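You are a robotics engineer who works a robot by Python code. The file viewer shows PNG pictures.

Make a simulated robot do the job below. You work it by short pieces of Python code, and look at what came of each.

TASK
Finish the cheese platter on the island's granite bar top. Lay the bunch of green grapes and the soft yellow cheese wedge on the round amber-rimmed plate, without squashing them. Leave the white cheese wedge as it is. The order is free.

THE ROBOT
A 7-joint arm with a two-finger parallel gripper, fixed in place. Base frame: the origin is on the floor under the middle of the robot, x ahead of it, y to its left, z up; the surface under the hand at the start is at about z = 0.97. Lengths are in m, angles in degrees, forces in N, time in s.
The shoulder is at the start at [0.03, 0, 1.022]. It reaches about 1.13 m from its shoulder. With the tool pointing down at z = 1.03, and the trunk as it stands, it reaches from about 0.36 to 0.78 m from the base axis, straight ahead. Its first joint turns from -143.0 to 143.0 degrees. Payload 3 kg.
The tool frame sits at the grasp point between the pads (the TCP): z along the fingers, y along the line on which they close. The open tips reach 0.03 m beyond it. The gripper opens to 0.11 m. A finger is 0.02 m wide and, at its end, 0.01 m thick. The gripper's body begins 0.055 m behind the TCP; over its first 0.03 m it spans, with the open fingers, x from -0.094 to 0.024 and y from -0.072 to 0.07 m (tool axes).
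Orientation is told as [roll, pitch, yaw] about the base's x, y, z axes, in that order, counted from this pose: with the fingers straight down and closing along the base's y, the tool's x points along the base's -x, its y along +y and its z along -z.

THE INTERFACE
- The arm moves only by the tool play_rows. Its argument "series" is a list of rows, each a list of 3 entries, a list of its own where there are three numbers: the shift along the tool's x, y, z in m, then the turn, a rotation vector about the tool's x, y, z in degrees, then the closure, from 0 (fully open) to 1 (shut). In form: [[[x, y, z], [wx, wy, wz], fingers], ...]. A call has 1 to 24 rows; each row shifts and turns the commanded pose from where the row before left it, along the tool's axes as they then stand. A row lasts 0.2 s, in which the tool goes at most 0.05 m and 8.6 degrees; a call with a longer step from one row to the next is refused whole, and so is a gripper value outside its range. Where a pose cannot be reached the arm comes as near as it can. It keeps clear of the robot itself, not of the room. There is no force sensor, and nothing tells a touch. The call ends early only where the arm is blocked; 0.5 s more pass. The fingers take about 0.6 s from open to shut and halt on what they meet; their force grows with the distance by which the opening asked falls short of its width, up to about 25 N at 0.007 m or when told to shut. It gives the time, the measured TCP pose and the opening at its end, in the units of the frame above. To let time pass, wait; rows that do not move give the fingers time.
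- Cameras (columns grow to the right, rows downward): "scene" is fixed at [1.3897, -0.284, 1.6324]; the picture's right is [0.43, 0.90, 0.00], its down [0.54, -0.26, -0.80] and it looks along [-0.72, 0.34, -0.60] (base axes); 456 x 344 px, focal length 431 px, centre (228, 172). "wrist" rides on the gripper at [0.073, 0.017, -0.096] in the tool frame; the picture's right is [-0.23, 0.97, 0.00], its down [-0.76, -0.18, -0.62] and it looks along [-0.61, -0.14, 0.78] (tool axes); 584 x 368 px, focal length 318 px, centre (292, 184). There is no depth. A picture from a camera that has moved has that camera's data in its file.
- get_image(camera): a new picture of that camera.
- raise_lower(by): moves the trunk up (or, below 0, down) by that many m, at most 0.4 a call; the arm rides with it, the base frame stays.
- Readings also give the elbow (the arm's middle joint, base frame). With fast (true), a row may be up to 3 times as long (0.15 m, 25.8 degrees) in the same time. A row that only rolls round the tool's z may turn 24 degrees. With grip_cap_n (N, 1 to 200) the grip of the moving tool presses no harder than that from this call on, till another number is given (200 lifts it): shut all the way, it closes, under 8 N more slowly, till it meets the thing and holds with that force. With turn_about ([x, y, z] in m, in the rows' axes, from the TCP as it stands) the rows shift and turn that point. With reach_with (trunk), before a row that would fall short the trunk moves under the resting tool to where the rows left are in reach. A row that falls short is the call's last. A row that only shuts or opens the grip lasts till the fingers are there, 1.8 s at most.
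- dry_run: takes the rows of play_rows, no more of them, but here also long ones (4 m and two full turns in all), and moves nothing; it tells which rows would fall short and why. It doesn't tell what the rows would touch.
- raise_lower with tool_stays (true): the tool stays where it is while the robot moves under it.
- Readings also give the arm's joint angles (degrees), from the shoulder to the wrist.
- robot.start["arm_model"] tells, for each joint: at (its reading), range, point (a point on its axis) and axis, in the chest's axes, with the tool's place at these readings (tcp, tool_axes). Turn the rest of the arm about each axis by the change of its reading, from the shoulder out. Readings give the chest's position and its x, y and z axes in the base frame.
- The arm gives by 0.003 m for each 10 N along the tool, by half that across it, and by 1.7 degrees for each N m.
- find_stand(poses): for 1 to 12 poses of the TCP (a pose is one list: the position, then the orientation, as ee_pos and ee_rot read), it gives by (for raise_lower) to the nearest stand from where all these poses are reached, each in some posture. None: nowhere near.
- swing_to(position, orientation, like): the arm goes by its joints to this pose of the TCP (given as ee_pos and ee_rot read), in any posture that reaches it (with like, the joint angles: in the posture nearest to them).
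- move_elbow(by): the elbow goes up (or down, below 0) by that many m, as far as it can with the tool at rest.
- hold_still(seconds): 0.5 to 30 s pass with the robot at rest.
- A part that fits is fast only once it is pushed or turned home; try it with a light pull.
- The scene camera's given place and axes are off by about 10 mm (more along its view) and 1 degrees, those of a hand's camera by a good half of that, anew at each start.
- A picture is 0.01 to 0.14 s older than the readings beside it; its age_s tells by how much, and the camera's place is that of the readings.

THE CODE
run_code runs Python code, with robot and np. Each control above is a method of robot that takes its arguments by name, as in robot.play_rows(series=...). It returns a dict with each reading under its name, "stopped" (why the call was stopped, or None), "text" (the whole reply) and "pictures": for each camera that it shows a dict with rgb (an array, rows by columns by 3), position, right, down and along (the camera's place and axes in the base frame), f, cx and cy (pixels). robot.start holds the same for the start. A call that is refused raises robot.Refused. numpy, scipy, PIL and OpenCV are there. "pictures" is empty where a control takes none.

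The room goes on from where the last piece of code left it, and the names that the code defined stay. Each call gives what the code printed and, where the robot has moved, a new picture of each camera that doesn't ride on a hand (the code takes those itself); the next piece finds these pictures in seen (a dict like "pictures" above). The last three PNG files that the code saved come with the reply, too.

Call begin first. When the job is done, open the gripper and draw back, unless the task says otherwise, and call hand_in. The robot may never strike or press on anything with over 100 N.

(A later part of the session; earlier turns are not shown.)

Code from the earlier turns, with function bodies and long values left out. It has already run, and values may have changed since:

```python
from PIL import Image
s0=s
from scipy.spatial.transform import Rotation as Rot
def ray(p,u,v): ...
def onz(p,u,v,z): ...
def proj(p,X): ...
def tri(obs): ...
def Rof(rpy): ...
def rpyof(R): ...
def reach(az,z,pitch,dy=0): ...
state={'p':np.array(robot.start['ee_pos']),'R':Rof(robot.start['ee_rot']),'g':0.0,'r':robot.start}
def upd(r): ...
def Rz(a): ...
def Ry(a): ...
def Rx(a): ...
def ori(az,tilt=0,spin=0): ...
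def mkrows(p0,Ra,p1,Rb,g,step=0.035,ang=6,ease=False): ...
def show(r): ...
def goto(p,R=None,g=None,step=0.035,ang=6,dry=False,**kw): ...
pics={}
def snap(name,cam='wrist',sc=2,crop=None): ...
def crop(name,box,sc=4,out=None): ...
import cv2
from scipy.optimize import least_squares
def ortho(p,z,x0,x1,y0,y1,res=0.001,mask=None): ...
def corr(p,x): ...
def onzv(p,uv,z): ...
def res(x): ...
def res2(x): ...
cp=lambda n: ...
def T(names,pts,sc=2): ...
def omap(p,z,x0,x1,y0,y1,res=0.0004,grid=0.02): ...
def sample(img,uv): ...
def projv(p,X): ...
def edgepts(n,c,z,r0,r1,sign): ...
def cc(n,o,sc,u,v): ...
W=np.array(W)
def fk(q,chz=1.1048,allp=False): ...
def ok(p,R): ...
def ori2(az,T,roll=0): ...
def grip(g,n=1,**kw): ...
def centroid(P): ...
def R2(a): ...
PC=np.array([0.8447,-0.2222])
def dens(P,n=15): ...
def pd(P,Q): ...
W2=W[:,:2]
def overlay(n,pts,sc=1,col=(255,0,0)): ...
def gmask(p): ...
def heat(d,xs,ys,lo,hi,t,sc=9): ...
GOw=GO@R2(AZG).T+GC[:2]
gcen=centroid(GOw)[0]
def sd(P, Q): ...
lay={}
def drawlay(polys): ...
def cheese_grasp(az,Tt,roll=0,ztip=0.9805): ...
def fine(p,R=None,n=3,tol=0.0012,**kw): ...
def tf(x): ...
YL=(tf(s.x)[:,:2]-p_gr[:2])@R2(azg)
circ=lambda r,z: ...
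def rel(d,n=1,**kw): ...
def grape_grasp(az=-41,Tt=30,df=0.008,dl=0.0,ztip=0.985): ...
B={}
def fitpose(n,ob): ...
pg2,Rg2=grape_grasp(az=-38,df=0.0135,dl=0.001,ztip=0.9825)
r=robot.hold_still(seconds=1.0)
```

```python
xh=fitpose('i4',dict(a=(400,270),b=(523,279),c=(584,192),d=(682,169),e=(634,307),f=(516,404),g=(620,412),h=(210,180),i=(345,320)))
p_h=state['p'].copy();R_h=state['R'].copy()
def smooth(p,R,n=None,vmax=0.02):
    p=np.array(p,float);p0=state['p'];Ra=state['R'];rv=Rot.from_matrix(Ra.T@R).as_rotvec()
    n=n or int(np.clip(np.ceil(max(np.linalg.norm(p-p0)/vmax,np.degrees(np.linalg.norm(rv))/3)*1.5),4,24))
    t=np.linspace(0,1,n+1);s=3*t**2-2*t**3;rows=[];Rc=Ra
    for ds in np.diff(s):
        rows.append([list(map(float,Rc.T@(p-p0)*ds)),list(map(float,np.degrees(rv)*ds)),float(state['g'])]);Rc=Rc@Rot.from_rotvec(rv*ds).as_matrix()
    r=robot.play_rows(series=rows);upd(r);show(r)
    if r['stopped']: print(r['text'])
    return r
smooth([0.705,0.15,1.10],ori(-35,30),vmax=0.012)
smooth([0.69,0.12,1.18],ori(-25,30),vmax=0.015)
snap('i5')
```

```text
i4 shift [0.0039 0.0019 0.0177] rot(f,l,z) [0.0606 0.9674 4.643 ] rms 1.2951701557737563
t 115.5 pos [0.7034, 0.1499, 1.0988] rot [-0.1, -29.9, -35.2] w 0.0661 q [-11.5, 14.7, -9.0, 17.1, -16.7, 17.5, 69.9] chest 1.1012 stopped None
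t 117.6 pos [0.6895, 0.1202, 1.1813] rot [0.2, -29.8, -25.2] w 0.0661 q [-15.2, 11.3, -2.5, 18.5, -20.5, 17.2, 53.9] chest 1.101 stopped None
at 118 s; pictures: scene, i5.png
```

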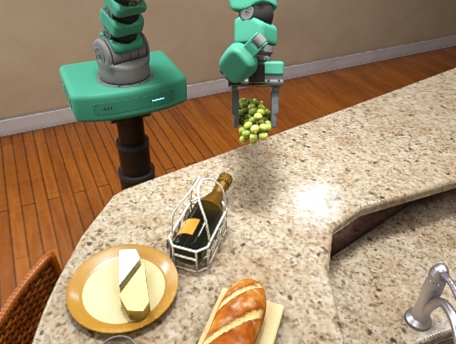

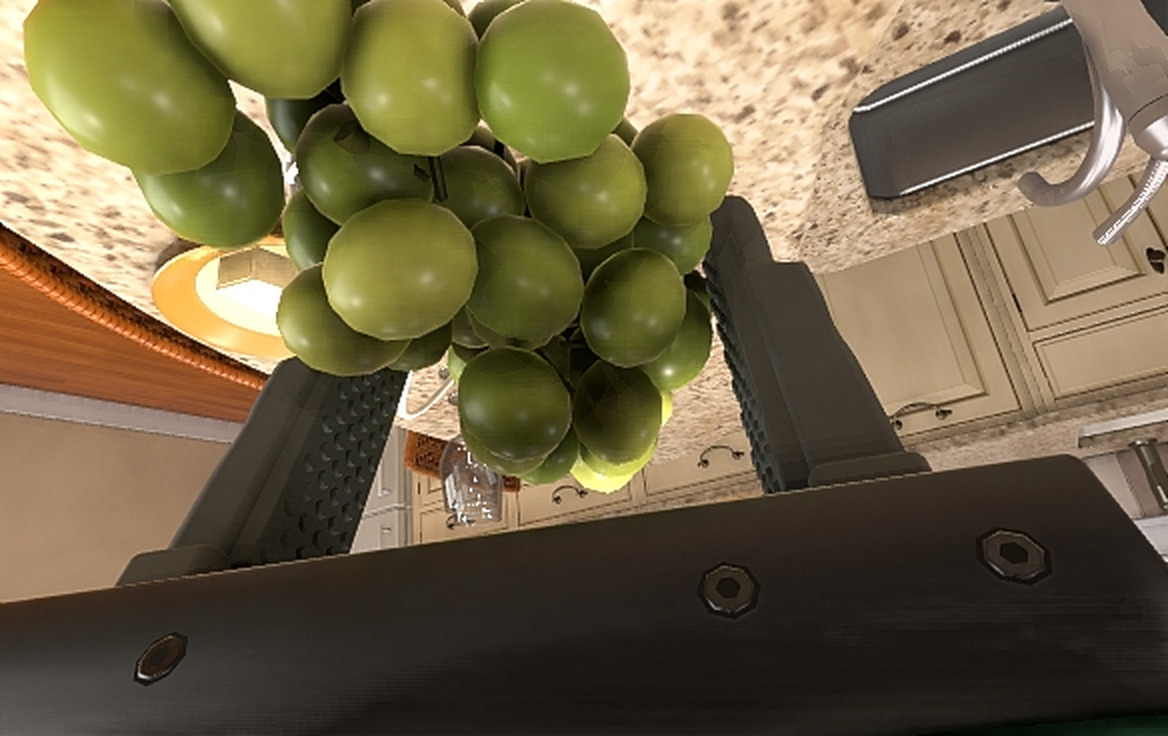

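```python
c=np.r_[gcen,1.0]
Gw=(np.c_[GOw,np.full(len(GOw),0.995)]-c)@Rot.from_rotvec(xh[3:]).as_matrix().T+c+xh[:3]
GT=(Gw[:,:2]-p_h[:2])@R2(-38.1);GTH=cv2.convexHull(GT.astype(np.float32))[:,0].astype(float)
print(centroid(GT)[0],GT.min(0),GT.max(0))
Yp=YL@R2(-3.5).T+[0.868,-0.2097]
FL2=np.array([[-0.004,0.033],[0.024,0.033],[0.024,0.047],[-0.004,0.047]])
for az in (-20,-15,-10,-5,0):
    best=None
    for x in np.arange(0.80,0.86,0.002):
        for y in np.arange(-0.29,-0.26,0.001):
            g=np.array([x,y]);P=GTH@R2(az).T+g;rm=np.linalg.norm(P-PC,axis=1).max()
            if best is not None and rm>best[0]: continue
            Fl=FL2@R2(az).T+g;cc_=(sd(P,W2),sd(P,Yp),sd(Fl,W2),sd(Fl,Yp))
            if min(cc_[:2])>0.004 and min(cc_[2:])>0.003: best=(round(rm,4),g,np.round(cc_,4),np.linalg.norm(centroid(P)[0]-PC))
    print(az,best);lay[az]=(Yp,GTH@R2(az).T+best[1],FL2@R2(az).T+best[1])
Image.fromarray(np.hstack([drawlay(lay[k]) for k in (-15,-10,-5)])).save('lay.png')
smooth([0.72,-0.20,1.18],ori(-12,30),vmax=0.02)
smooth([0.81,-0.275,1.12],ori(-11,30),vmax=0.015)
snap('i6')
```

```text
[ 0.0027 -0.    ] [-0.0702 -0.0343] [0.075  0.0375]
-20 (np.float64(0.1044), array([ 0.828, -0.276]), array([0.0119, 0.0192, 0.0038, 0.0106]), np.float64(0.056939231737417384))
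-15 (np.float64(0.1041), array([ 0.832, -0.277]), array([0.0132, 0.0162, 0.0039, 0.0085]), np.float64(0.05683225721450151))
-10 (np.float64(0.1045), array([ 0.838, -0.278]), array([0.0136, 0.0129, 0.0031, 0.0054]), np.float64(0.05682116433797176))
-5 (np.float64(0.1054), array([ 0.842, -0.28 ]), array([0.0144, 0.0116, 0.0038, 0.0048]), np.float64(0.05845459287428377))
0 (np.float64(0.1064), array([ 0.846, -0.281]), array([0.0145, 0.0097, 0.0039, 0.0039]), np.float64(0.059369582440758684))
t 122.6 pos [0.723, -0.2017, 1.181] rot [-0.3, -30.3, -11.6] w 0.066 q [-8.2, 11.9, 19.1, 14.7, -31.5, 16.6, 1.4] chest 1.1022 stopped None
t 125.6 pos [0.8096, -0.2736, 1.1205] rot [0.2, -30.0, -11.2] w 0.0656 q [-7.6, 22.9, 18.7, 2.4, -2.9, 23.0, -19.8] chest 1.1022 stopped None
at 126 s; pictures: scene, lay.png, i6.png
```

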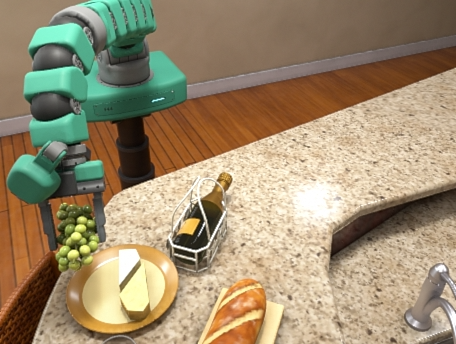

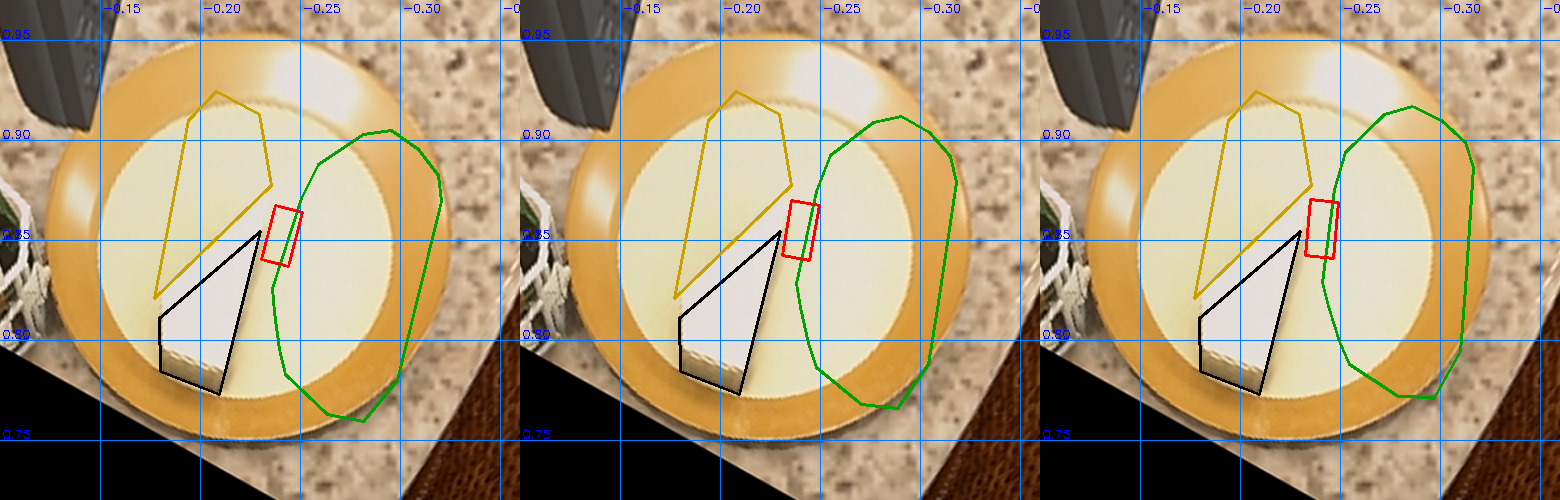

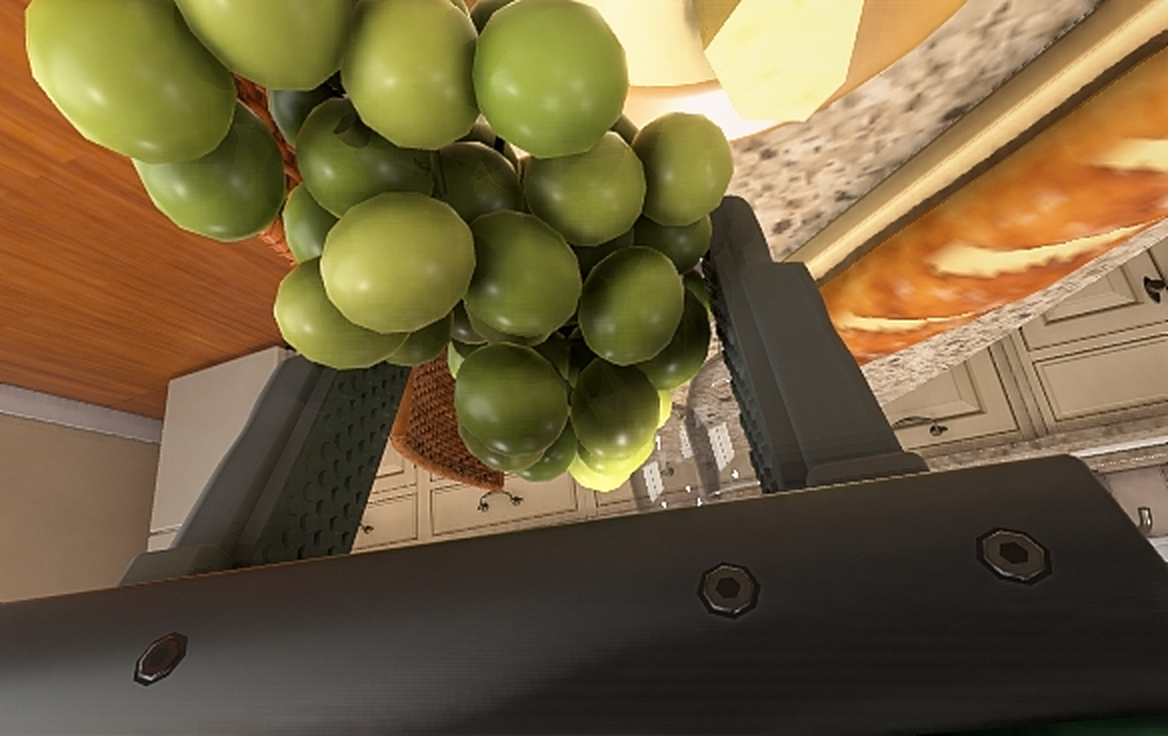

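```python
print('chair',T(['p0','p2'],[(148,98),(372,38)]),T(['p1','p2','p3'],[(457,368),(473,485),(396,408)]))
Rq=ori(-14,30);pq=np.array([0.833,-0.277,1.021])
smooth(pq+[0,0,0.03],Rq,vmax=0.012)
fine(pq+[0,0,0.03],Rq,n=1)
snap('j0')
Image.fromarray(overlay('j0',list(W)+circ(0.0736,0.9753),2)).save('j0.png')
snap('js','scene',6,(20,190,200,344))
```

```text
chair (array([ 0.6571, -0.3334,  0.9389]), [array([-0.6, -0.7]), array([0.8, 1. ])]) (array([ 0.9741, -0.5038,  0.9385]), [array([-0., -0.]), array([0.1, 0.1]), array([-0.1, -0.2])])
t 128.0 pos [0.834, -0.2782, 1.0495] rot [0.0, -29.9, -14.0] w 0.0655 q [-6.1, 26.1, 17.6, 1.4, 1.5, 21.7, -16.6] chest 1.1022 stopped None
fine err [-0.0001  0.0007 -0.0007] 0.10000000000000213
at 129 s; pictures: scene, j0.png, js.png
```

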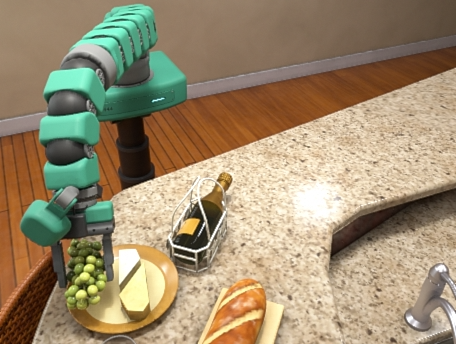

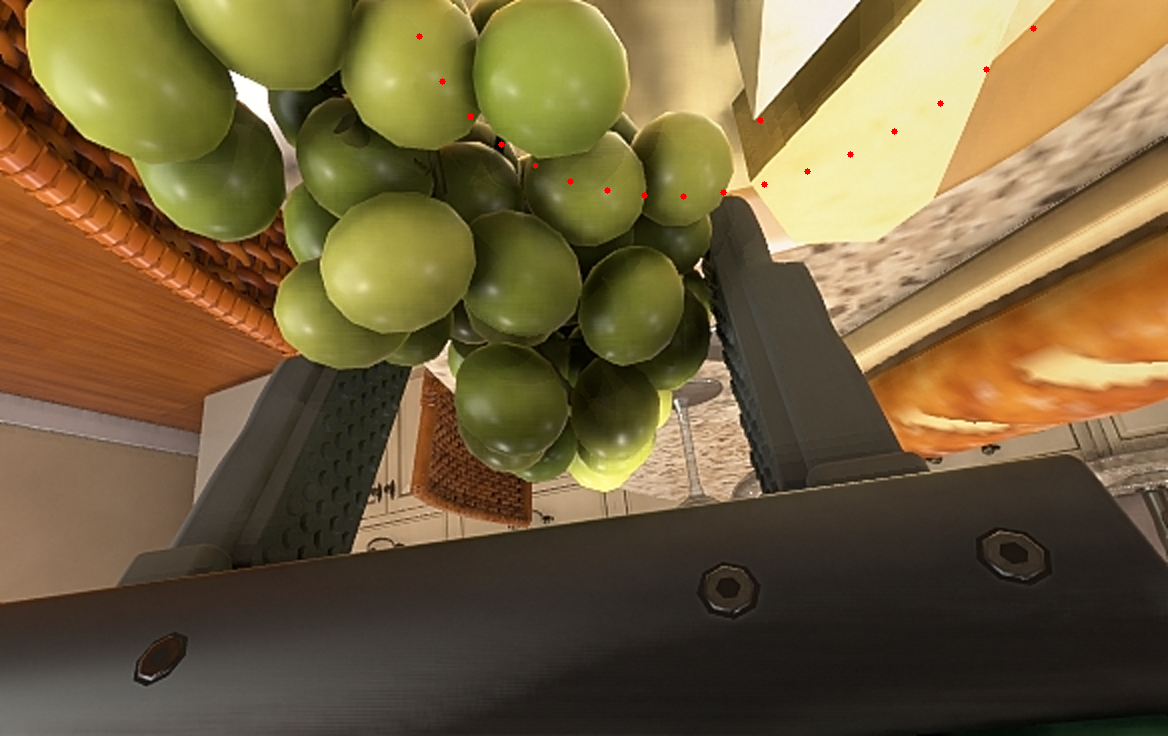

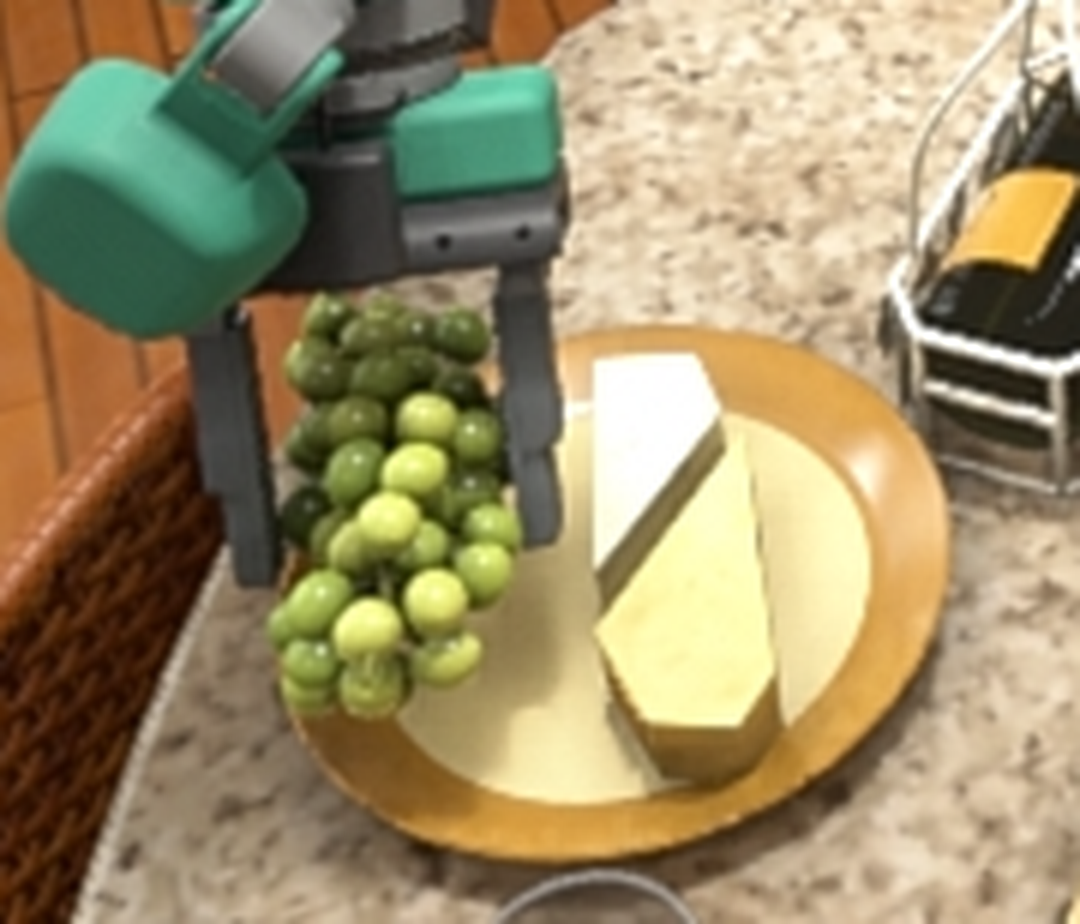

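```python
def gray(n): return cv2.cvtColor(pics[n]['rgb'],cv2.COLOR_RGB2GRAY)
def edges(n):
    g=np.log(gray(n).astype(np.float32)+8);return cv2.magnitude(cv2.Sobel(g,cv2.CV_32F,1,0),cv2.Sobel(g,cv2.CV_32F,0,1)).clip(0,1.0)
def shifts(a,b):
    A,Bm=edges(a),edges(b);out=[]
    for (u,v) in ((115,85),(200,130),(295,95),(258,195),(310,190)):
        t=A[v-30:v+30,u-30:u+30];s=Bm[v-42:v+42,u-42:u+42];m=cv2.matchTemplate(s,t,cv2.TM_CCOEFF_NORMED);_,mx,_,loc=cv2.minMaxLoc(m);out.append((loc[0]-12,loc[1]-12))
    return out
smooth(pq+[0,0,0.011],Rq,vmax=0.005)
snap('j1');print(shifts('j0','j1'))
for i in range(5):
    rel([0,0,-0.0028],2);snap('j2');s_=shifts('j1','j2');print(s_)
    if np.abs(s_).max()>=2 or state['p'][2]<1.019: break
snap('js','scene',6,(20,190,200,344))
```

```text
t 130.0 pos [0.8328, -0.2765, 1.0322] rot [0.0, -29.9, -13.9] w 0.0655 q [-6.2, 26.2, 17.8, 2.0, 1.8, 20.8, -16.9] chest 1.1022 stopped None
[(0, 0), (0, 0), (0, 0), (0, 0), (0, 0)]
t 130.6 pos [0.833, -0.2776, 1.0304] rot [0.1, -30.0, -14.0] w 0.0651 q [-6.2, 26.2, 17.8, 2.1, 1.9, 20.7, -17.1] chest 1.1022 stopped None
[(0, -9), (-2, -9), (0, -5), (-2, -4), (-1, -3)]
at 131 s; pictures: scene, j1.png, j2.png, js.png
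```

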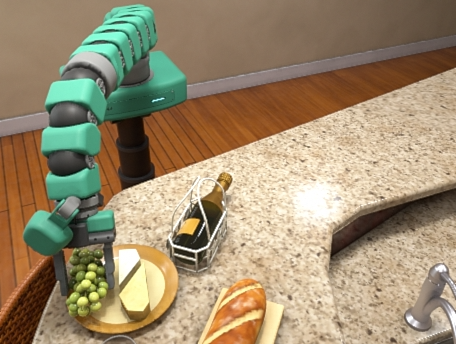

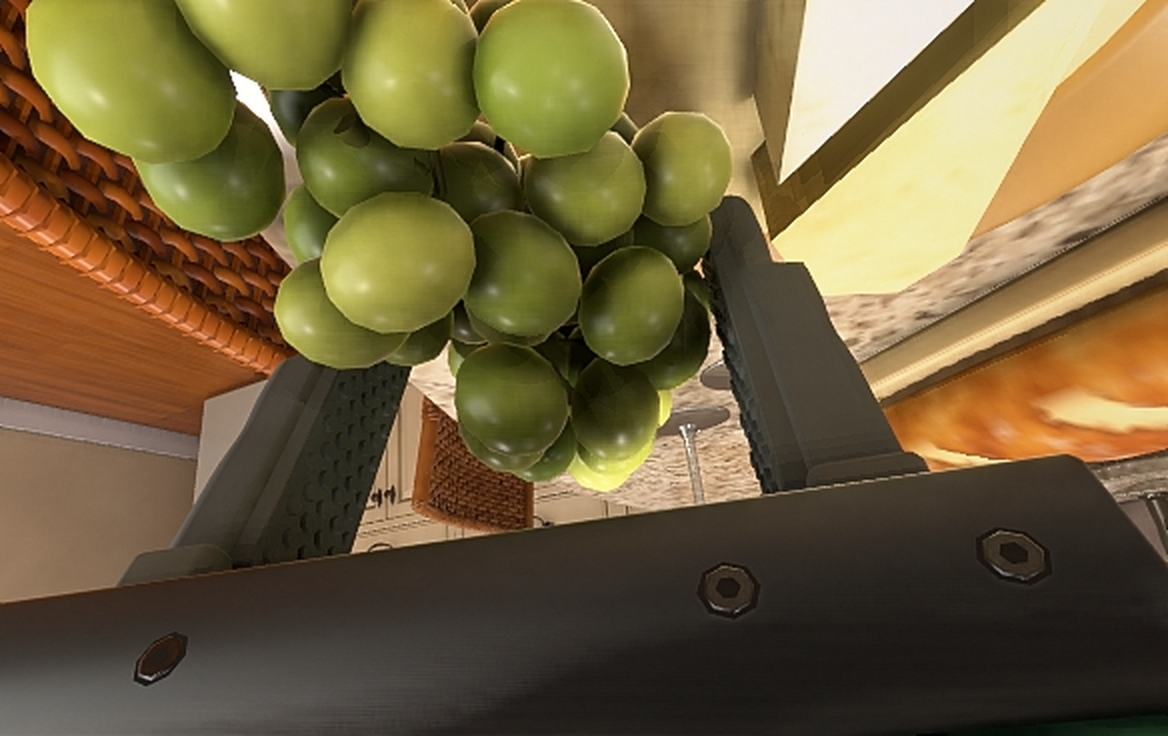

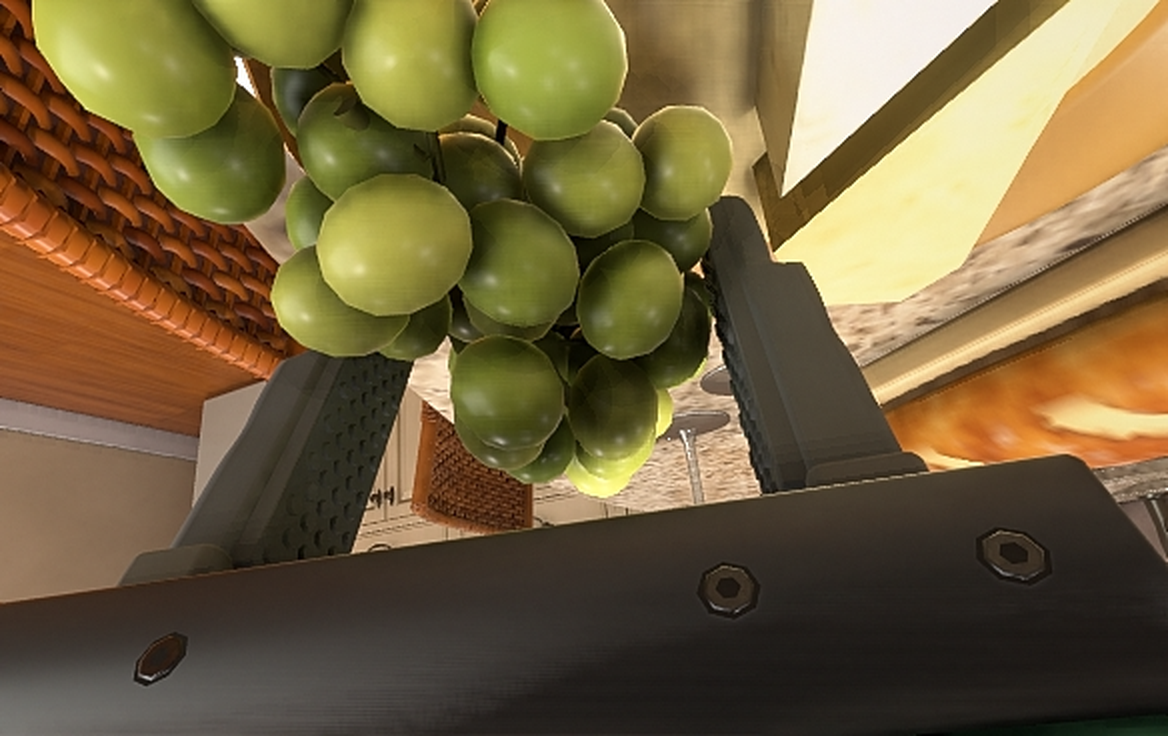

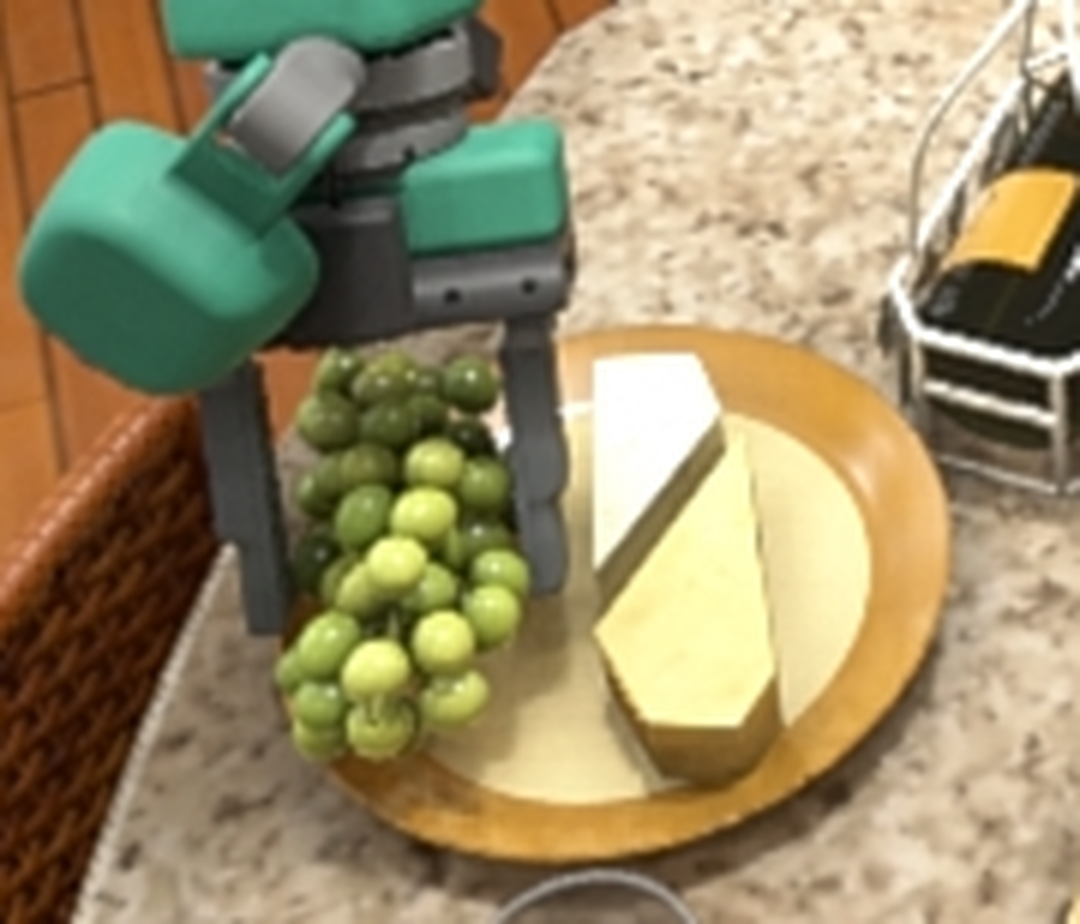

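```python
rel([0.0005,0.003,-0.001],2);snap('j3');print(shifts('j2','j3'))
prev='j3'
for i in range(3):
    rel([0,0,-0.0025],2);nm='j4%d'%i;snap(nm);s_=shifts(prev,nm);print(s_);prev=nm
    if s_[0][1]>-3: break
snap('js','scene',6,(20,190,200,344))
```

```text
t 131.5 pos [0.8326, -0.2743, 1.0277] rot [0.0, -29.8, -14.0] w 0.0651 q [-6.6, 26.1, 17.9, 2.4, 1.4, 20.4, -16.8] chest 1.1022 stopped None
[(-1, 2), (0, 2), (0, 1), (0, 1), (0, 1)]
t 132.2 pos [0.8334, -0.2745, 1.0281] rot [0.0, -30.0, -14.0] w 0.0651 q [-6.6, 26.1, 17.9, 2.4, 1.5, 20.4, -16.8] chest 1.1022 stopped None
[(0, 2), (0, 2), (0, 1), (0, 1), (0, 0)]
at 132 s; pictures: scene, j3.png, j40.png, js.png
```

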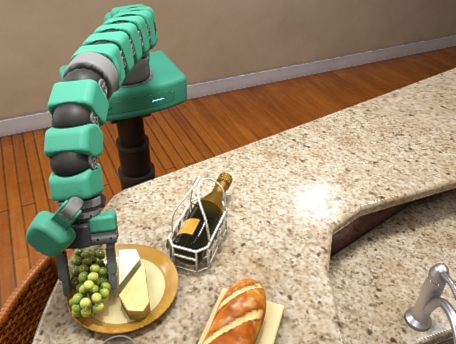

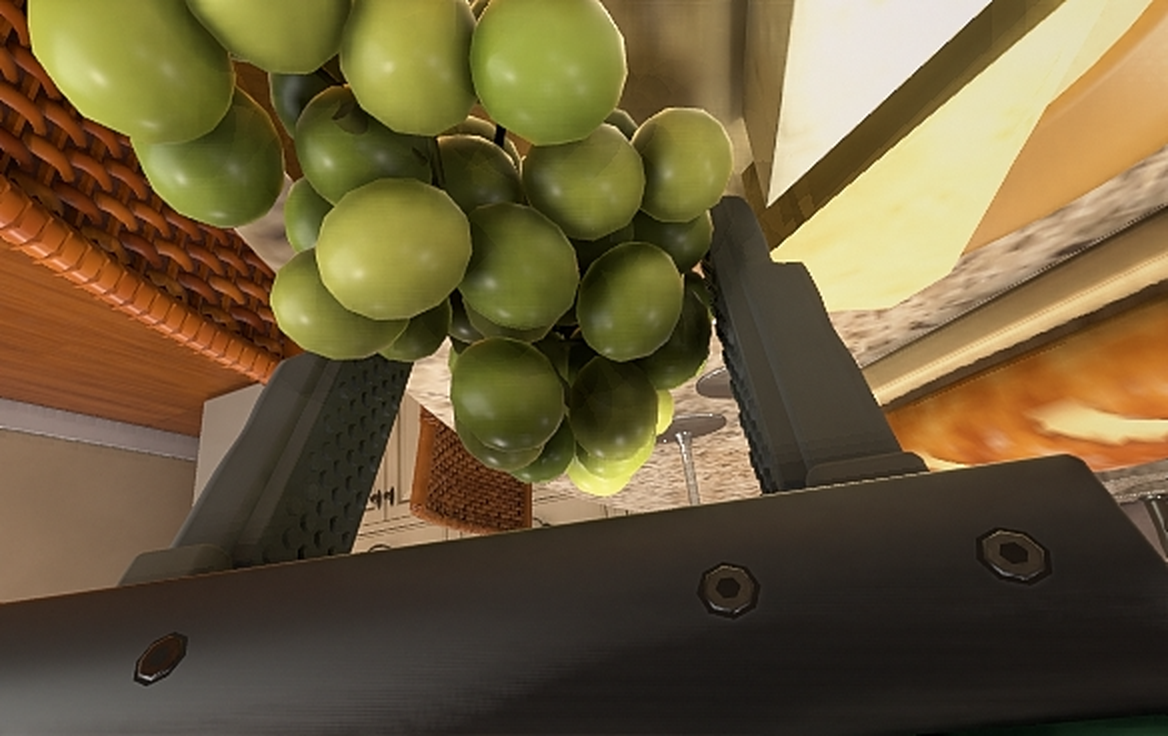

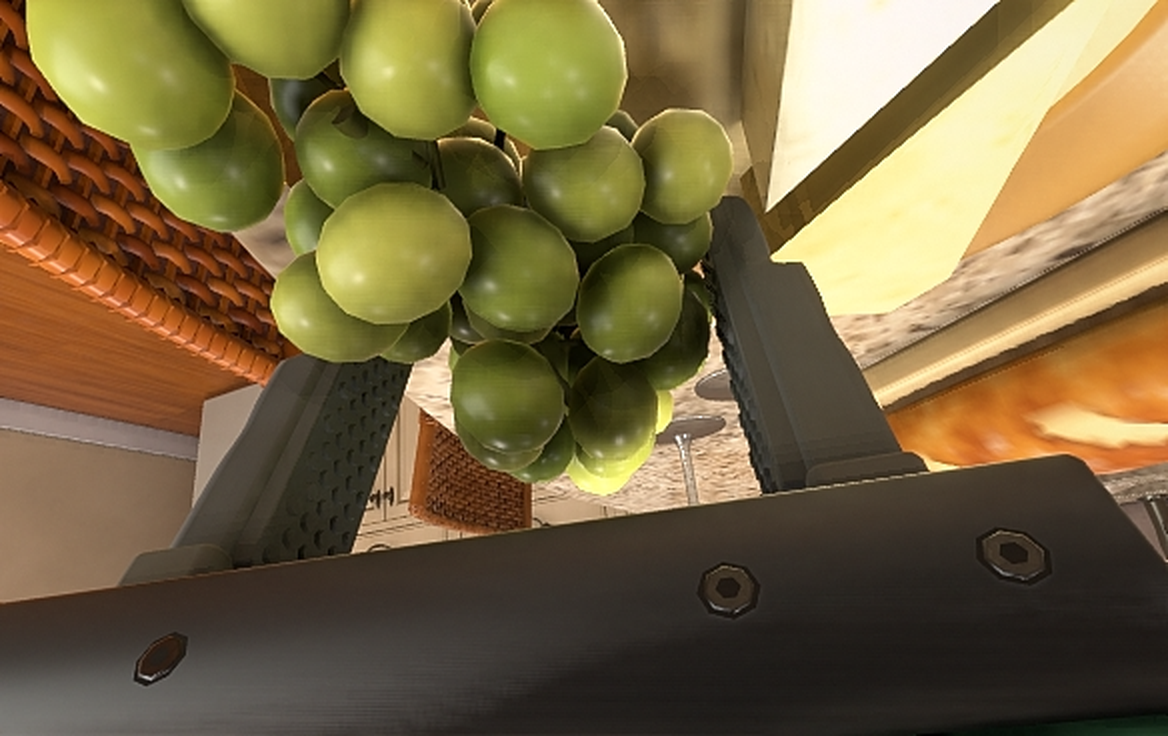

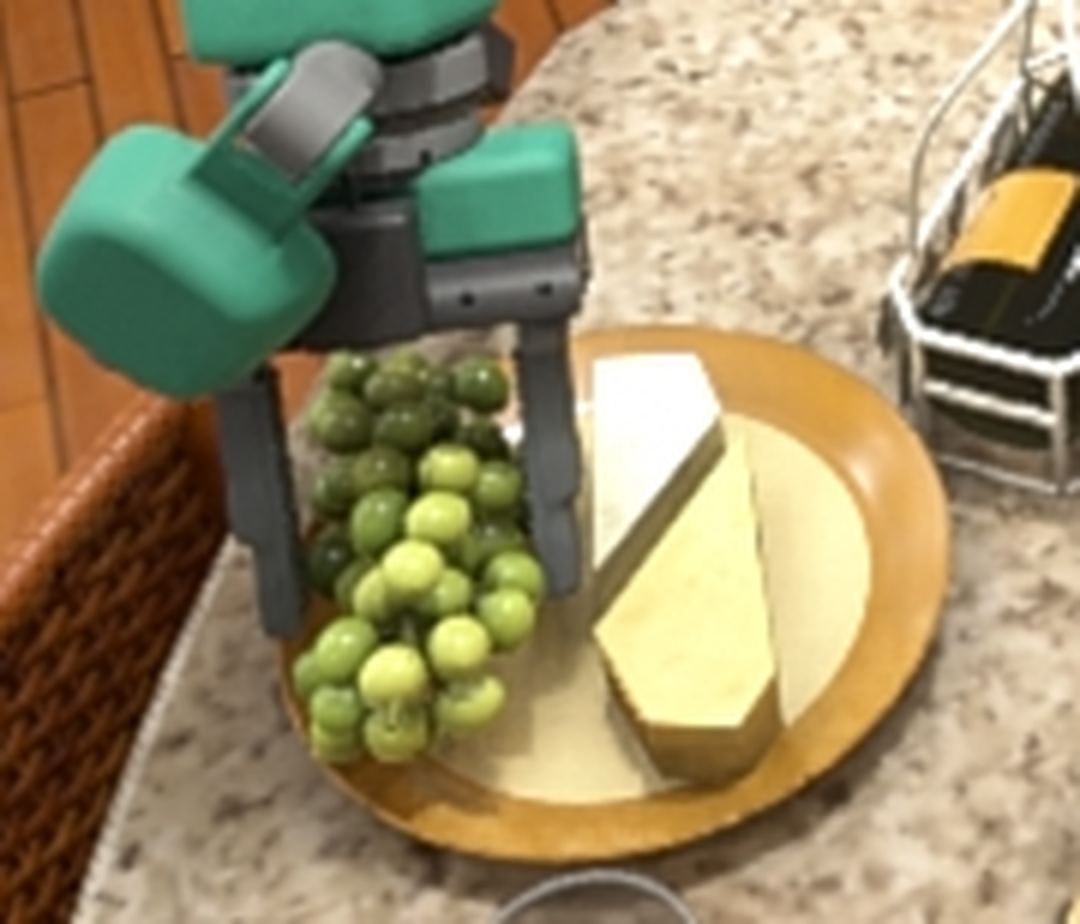

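```python
grip(1.0,n=4,grip_cap_n=1)
snap('j5')
grip(1-0.0705/0.11,n=2)
rel([0,0,0.009],5)
snap('j6')
snap('js','scene',6,(20,190,200,344))
```

```text
t 133.1 pos [0.8332, -0.2746, 1.0279] rot [0.1, -29.9, -13.9] w 0.0651 q [-6.6, 26.1, 17.9, 2.4, 1.5, 20.4, -16.9] chest 1.1022 stopped None
t 133.9 pos [0.8309, -0.2733, 1.0263] rot [0.0, -30.3, -13.8] w 0.0772 q [-6.7, 25.9, 18.1, 2.7, 1.4, 20.0, -17.1] chest 1.1022 stopped None
t 135.3 pos [0.8324, -0.2726, 1.0351] rot [0.0, -30.1, -13.9] w 0.0705 q [-6.8, 25.8, 18.0, 2.5, 0.9, 20.4, -16.8] chest 1.1022 stopped None
at 135 s; pictures: scene, j5.png, j6.png, js.png
```

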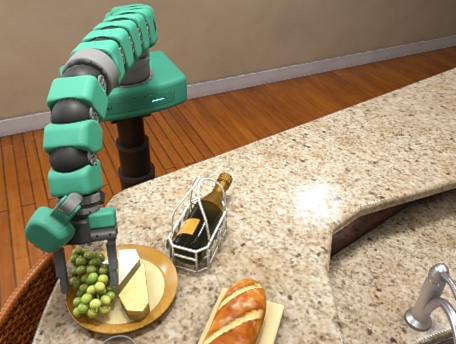

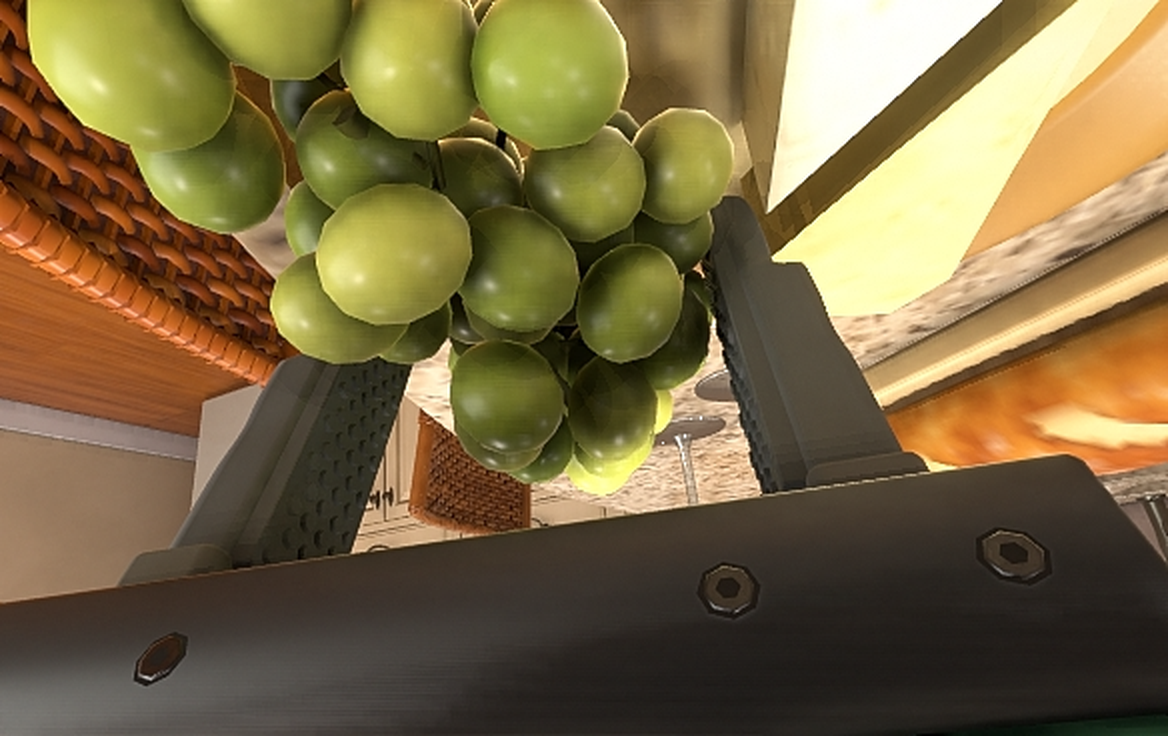

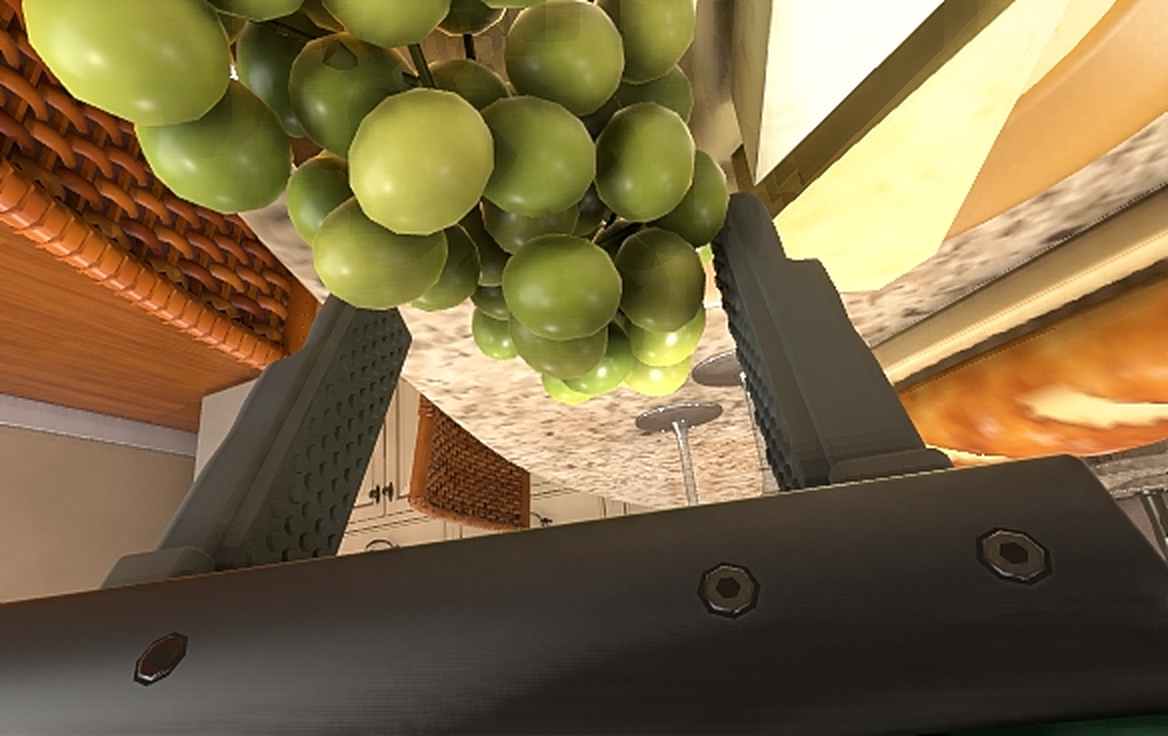

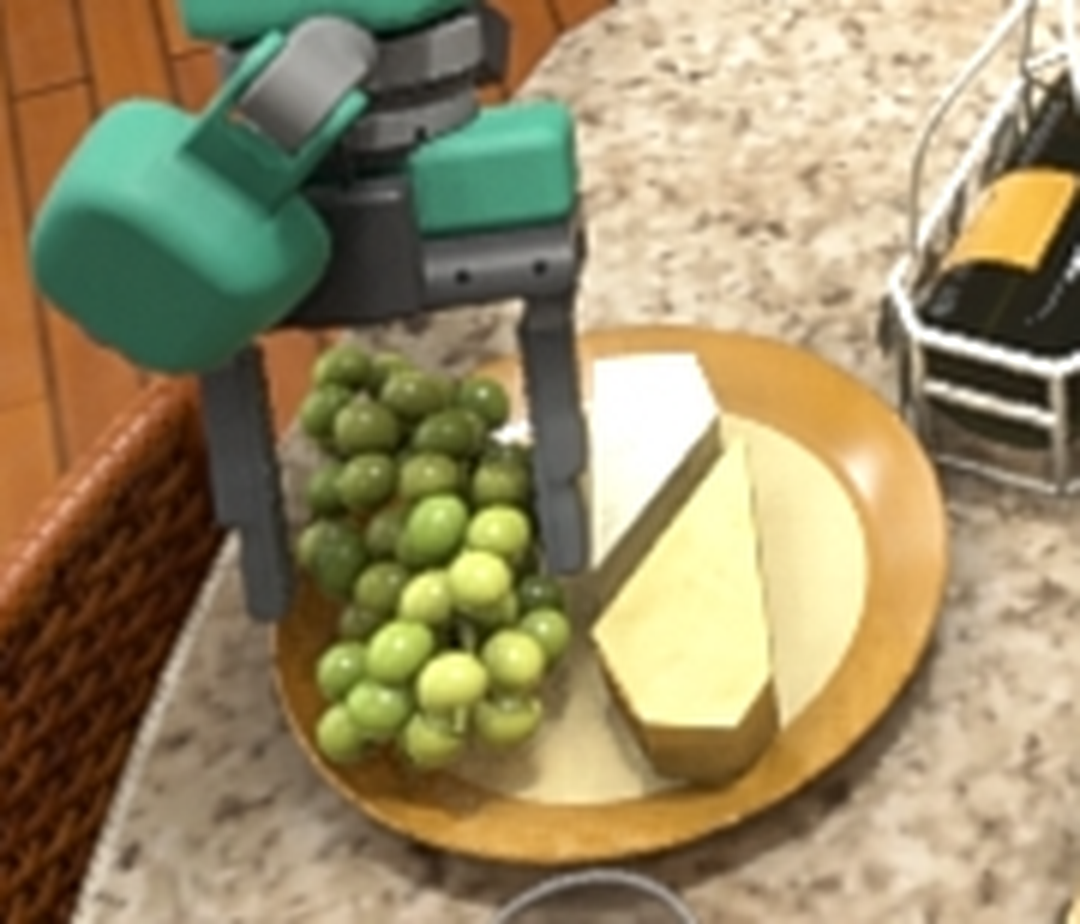

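```python
rel([0,0,0.005],3)
for w_ in (0.078,0.086,0.095): grip(1-w_/0.11)
snap('j7')
rel([0,0,0.03],5)
rel([-0.005,0,0.04],4)
snap('js','scene',6,(20,190,200,344))
smooth([0.74,-0.26,1.17],ori(-12,12),vmax=0.02)
grip(0.0)
snap('f1')
```

```text
t 136.2 pos [0.8318, -0.2732, 1.0415] rot [0.0, -30.1, -13.9] w 0.0704 q [-6.6, 25.8, 17.8, 2.2, 1.0, 20.7, -16.7] chest 1.1022 stopped None
t 136.7 pos [0.8318, -0.2729, 1.0413] rot [-0.1, -30.1, -13.9] w 0.0784 q [-6.6, 25.8, 17.8, 2.2, 0.9, 20.7, -16.6] chest 1.1022 stopped None
t 137.3 pos [0.8313, -0.2735, 1.0412] rot [-0.1, -30.0, -13.9] w 0.0866 q [-6.6, 25.8, 17.9, 2.2, 0.9, 20.7, -16.7] chest 1.1022 stopped None
t 137.9 pos [0.8317, -0.2731, 1.0415] rot [-0.1, -30.0, -13.9] w 0.0954 q [-6.5, 25.8, 17.8, 2.2, 1.0, 20.8, -16.6] chest 1.1022 stopped None
t 139.3 pos [0.8318, -0.2727, 1.0709] rot [-0.1, -30.0, -13.9] w 0.0954 q [-7.2, 25.8, 18.0, 0.8, 0.6, 22.6, -16.2] chest 1.1 stopped None
t 140.6 pos [0.8271, -0.273, 1.11] rot [-0.1, -30.0, -13.9] w 0.0954 q [-6.5, 25.3, 17.3, -0.3, -0.4, 24.6, -15.6] chest 1.1 stopped None
t 143.1 pos [0.74, -0.2614, 1.1692] rot [-0.1, -12.3, -11.9] w 0.0954 q [3.4, 21.8, 10.8, 0.8, -6.5, 32.5, -13.7] chest 1.1 stopped None
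t 143.6 pos [0.7409, -0.2609, 1.1707] rot [0.0, -12.1, -11.9] w 0.11 q [3.4, 21.8, 10.8, 0.8, -6.4, 32.6, -13.7] chest 1.0999 stopped None
at 144 s; pictures: scene, j7.png, js.png, f1.png
```

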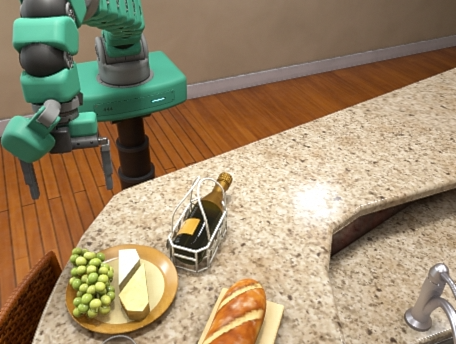

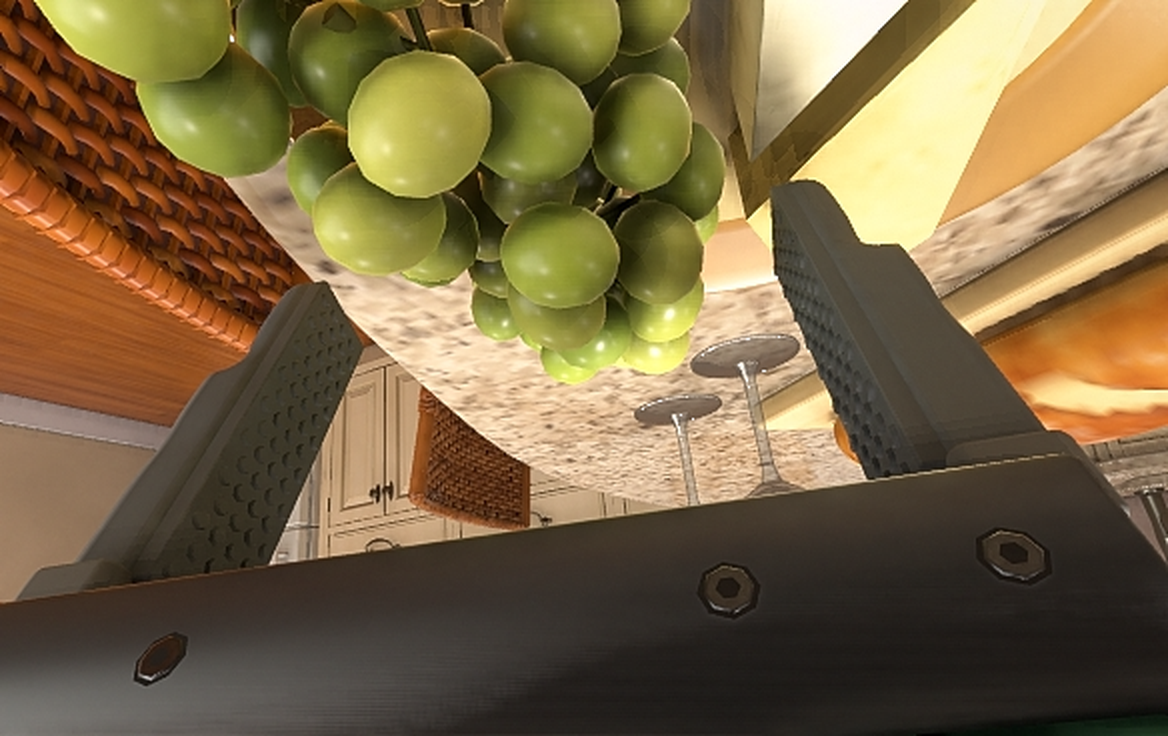

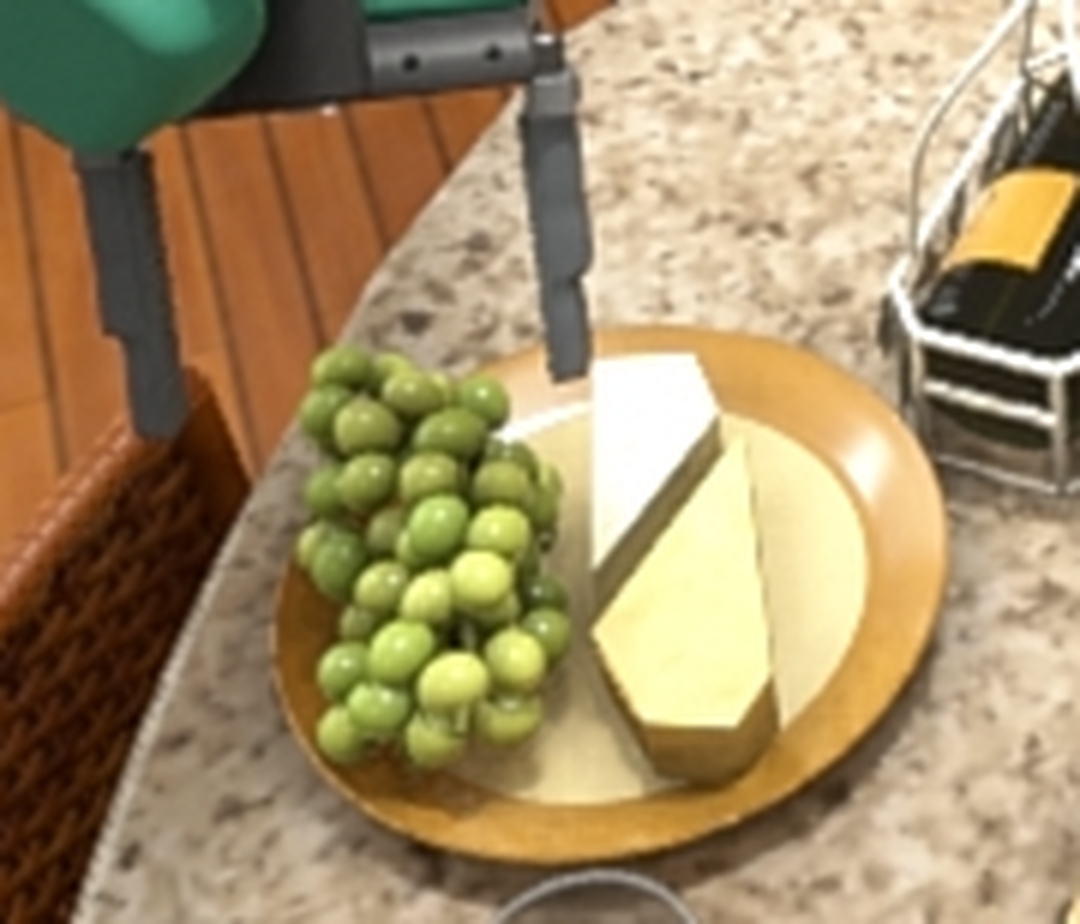

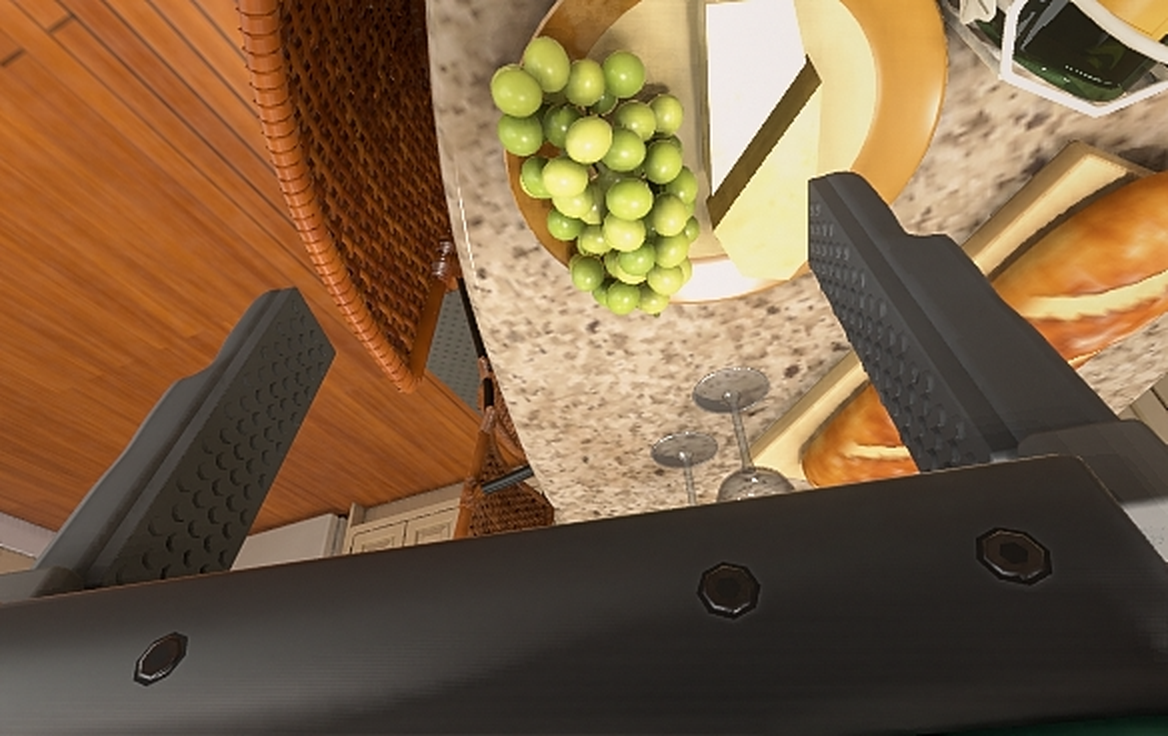

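```python
goto([0.68,-0.22,1.24],ori(-16,8),step=0.025)
snap('f2')
a=robot.get_image(camera='scene')['pictures']['scene']['rgb']
r=robot.hold_still(seconds=6);upd(r)
snap('f3')
b=robot.get_image(camera='scene')['pictures']['scene']['rgb']
print('still',np.abs(cv2.blur(pics['f2']['rgb'],(3,3)).astype(int)-cv2.blur(pics['f3']['rgb'],(3,3))).max(),np.abs(cv2.blur(a,(3,3)).astype(int)-cv2.blur(b,(3,3)))[220:,:200].max())
Image.fromarray(overlay('f3',list(W)+circ(0.0996,0.9851),2)).save('f3.png')
im=omap(cp('f3'),1.005,0.72,0.97,-0.36,-0.10,0.0004,0.05)
cv2.circle(im,(int((-0.10-PC[1])/0.0004),int((0.97-PC[0])/0.0004)),250,(255,0,0),1)
Image.fromarray(im).save('m.png')
Image.fromarray(np.hstack([s0['rgb'][150:],b[150:]])).resize((1824,388),Image.BICUBIC).save('cmp.png')
```

```text
t 145.2 pos [0.6794, -0.2188, 1.2404] rot [0.2, -8.0, -16.2] w 0.11 q [2.0, 16.6, 9.9, 5.0, -12.5, 33.4, -5.3] chest 1.0999 stopped None
still 23 3
at 151 s; pictures: scene, f3.png, m.png, cmp.png
```

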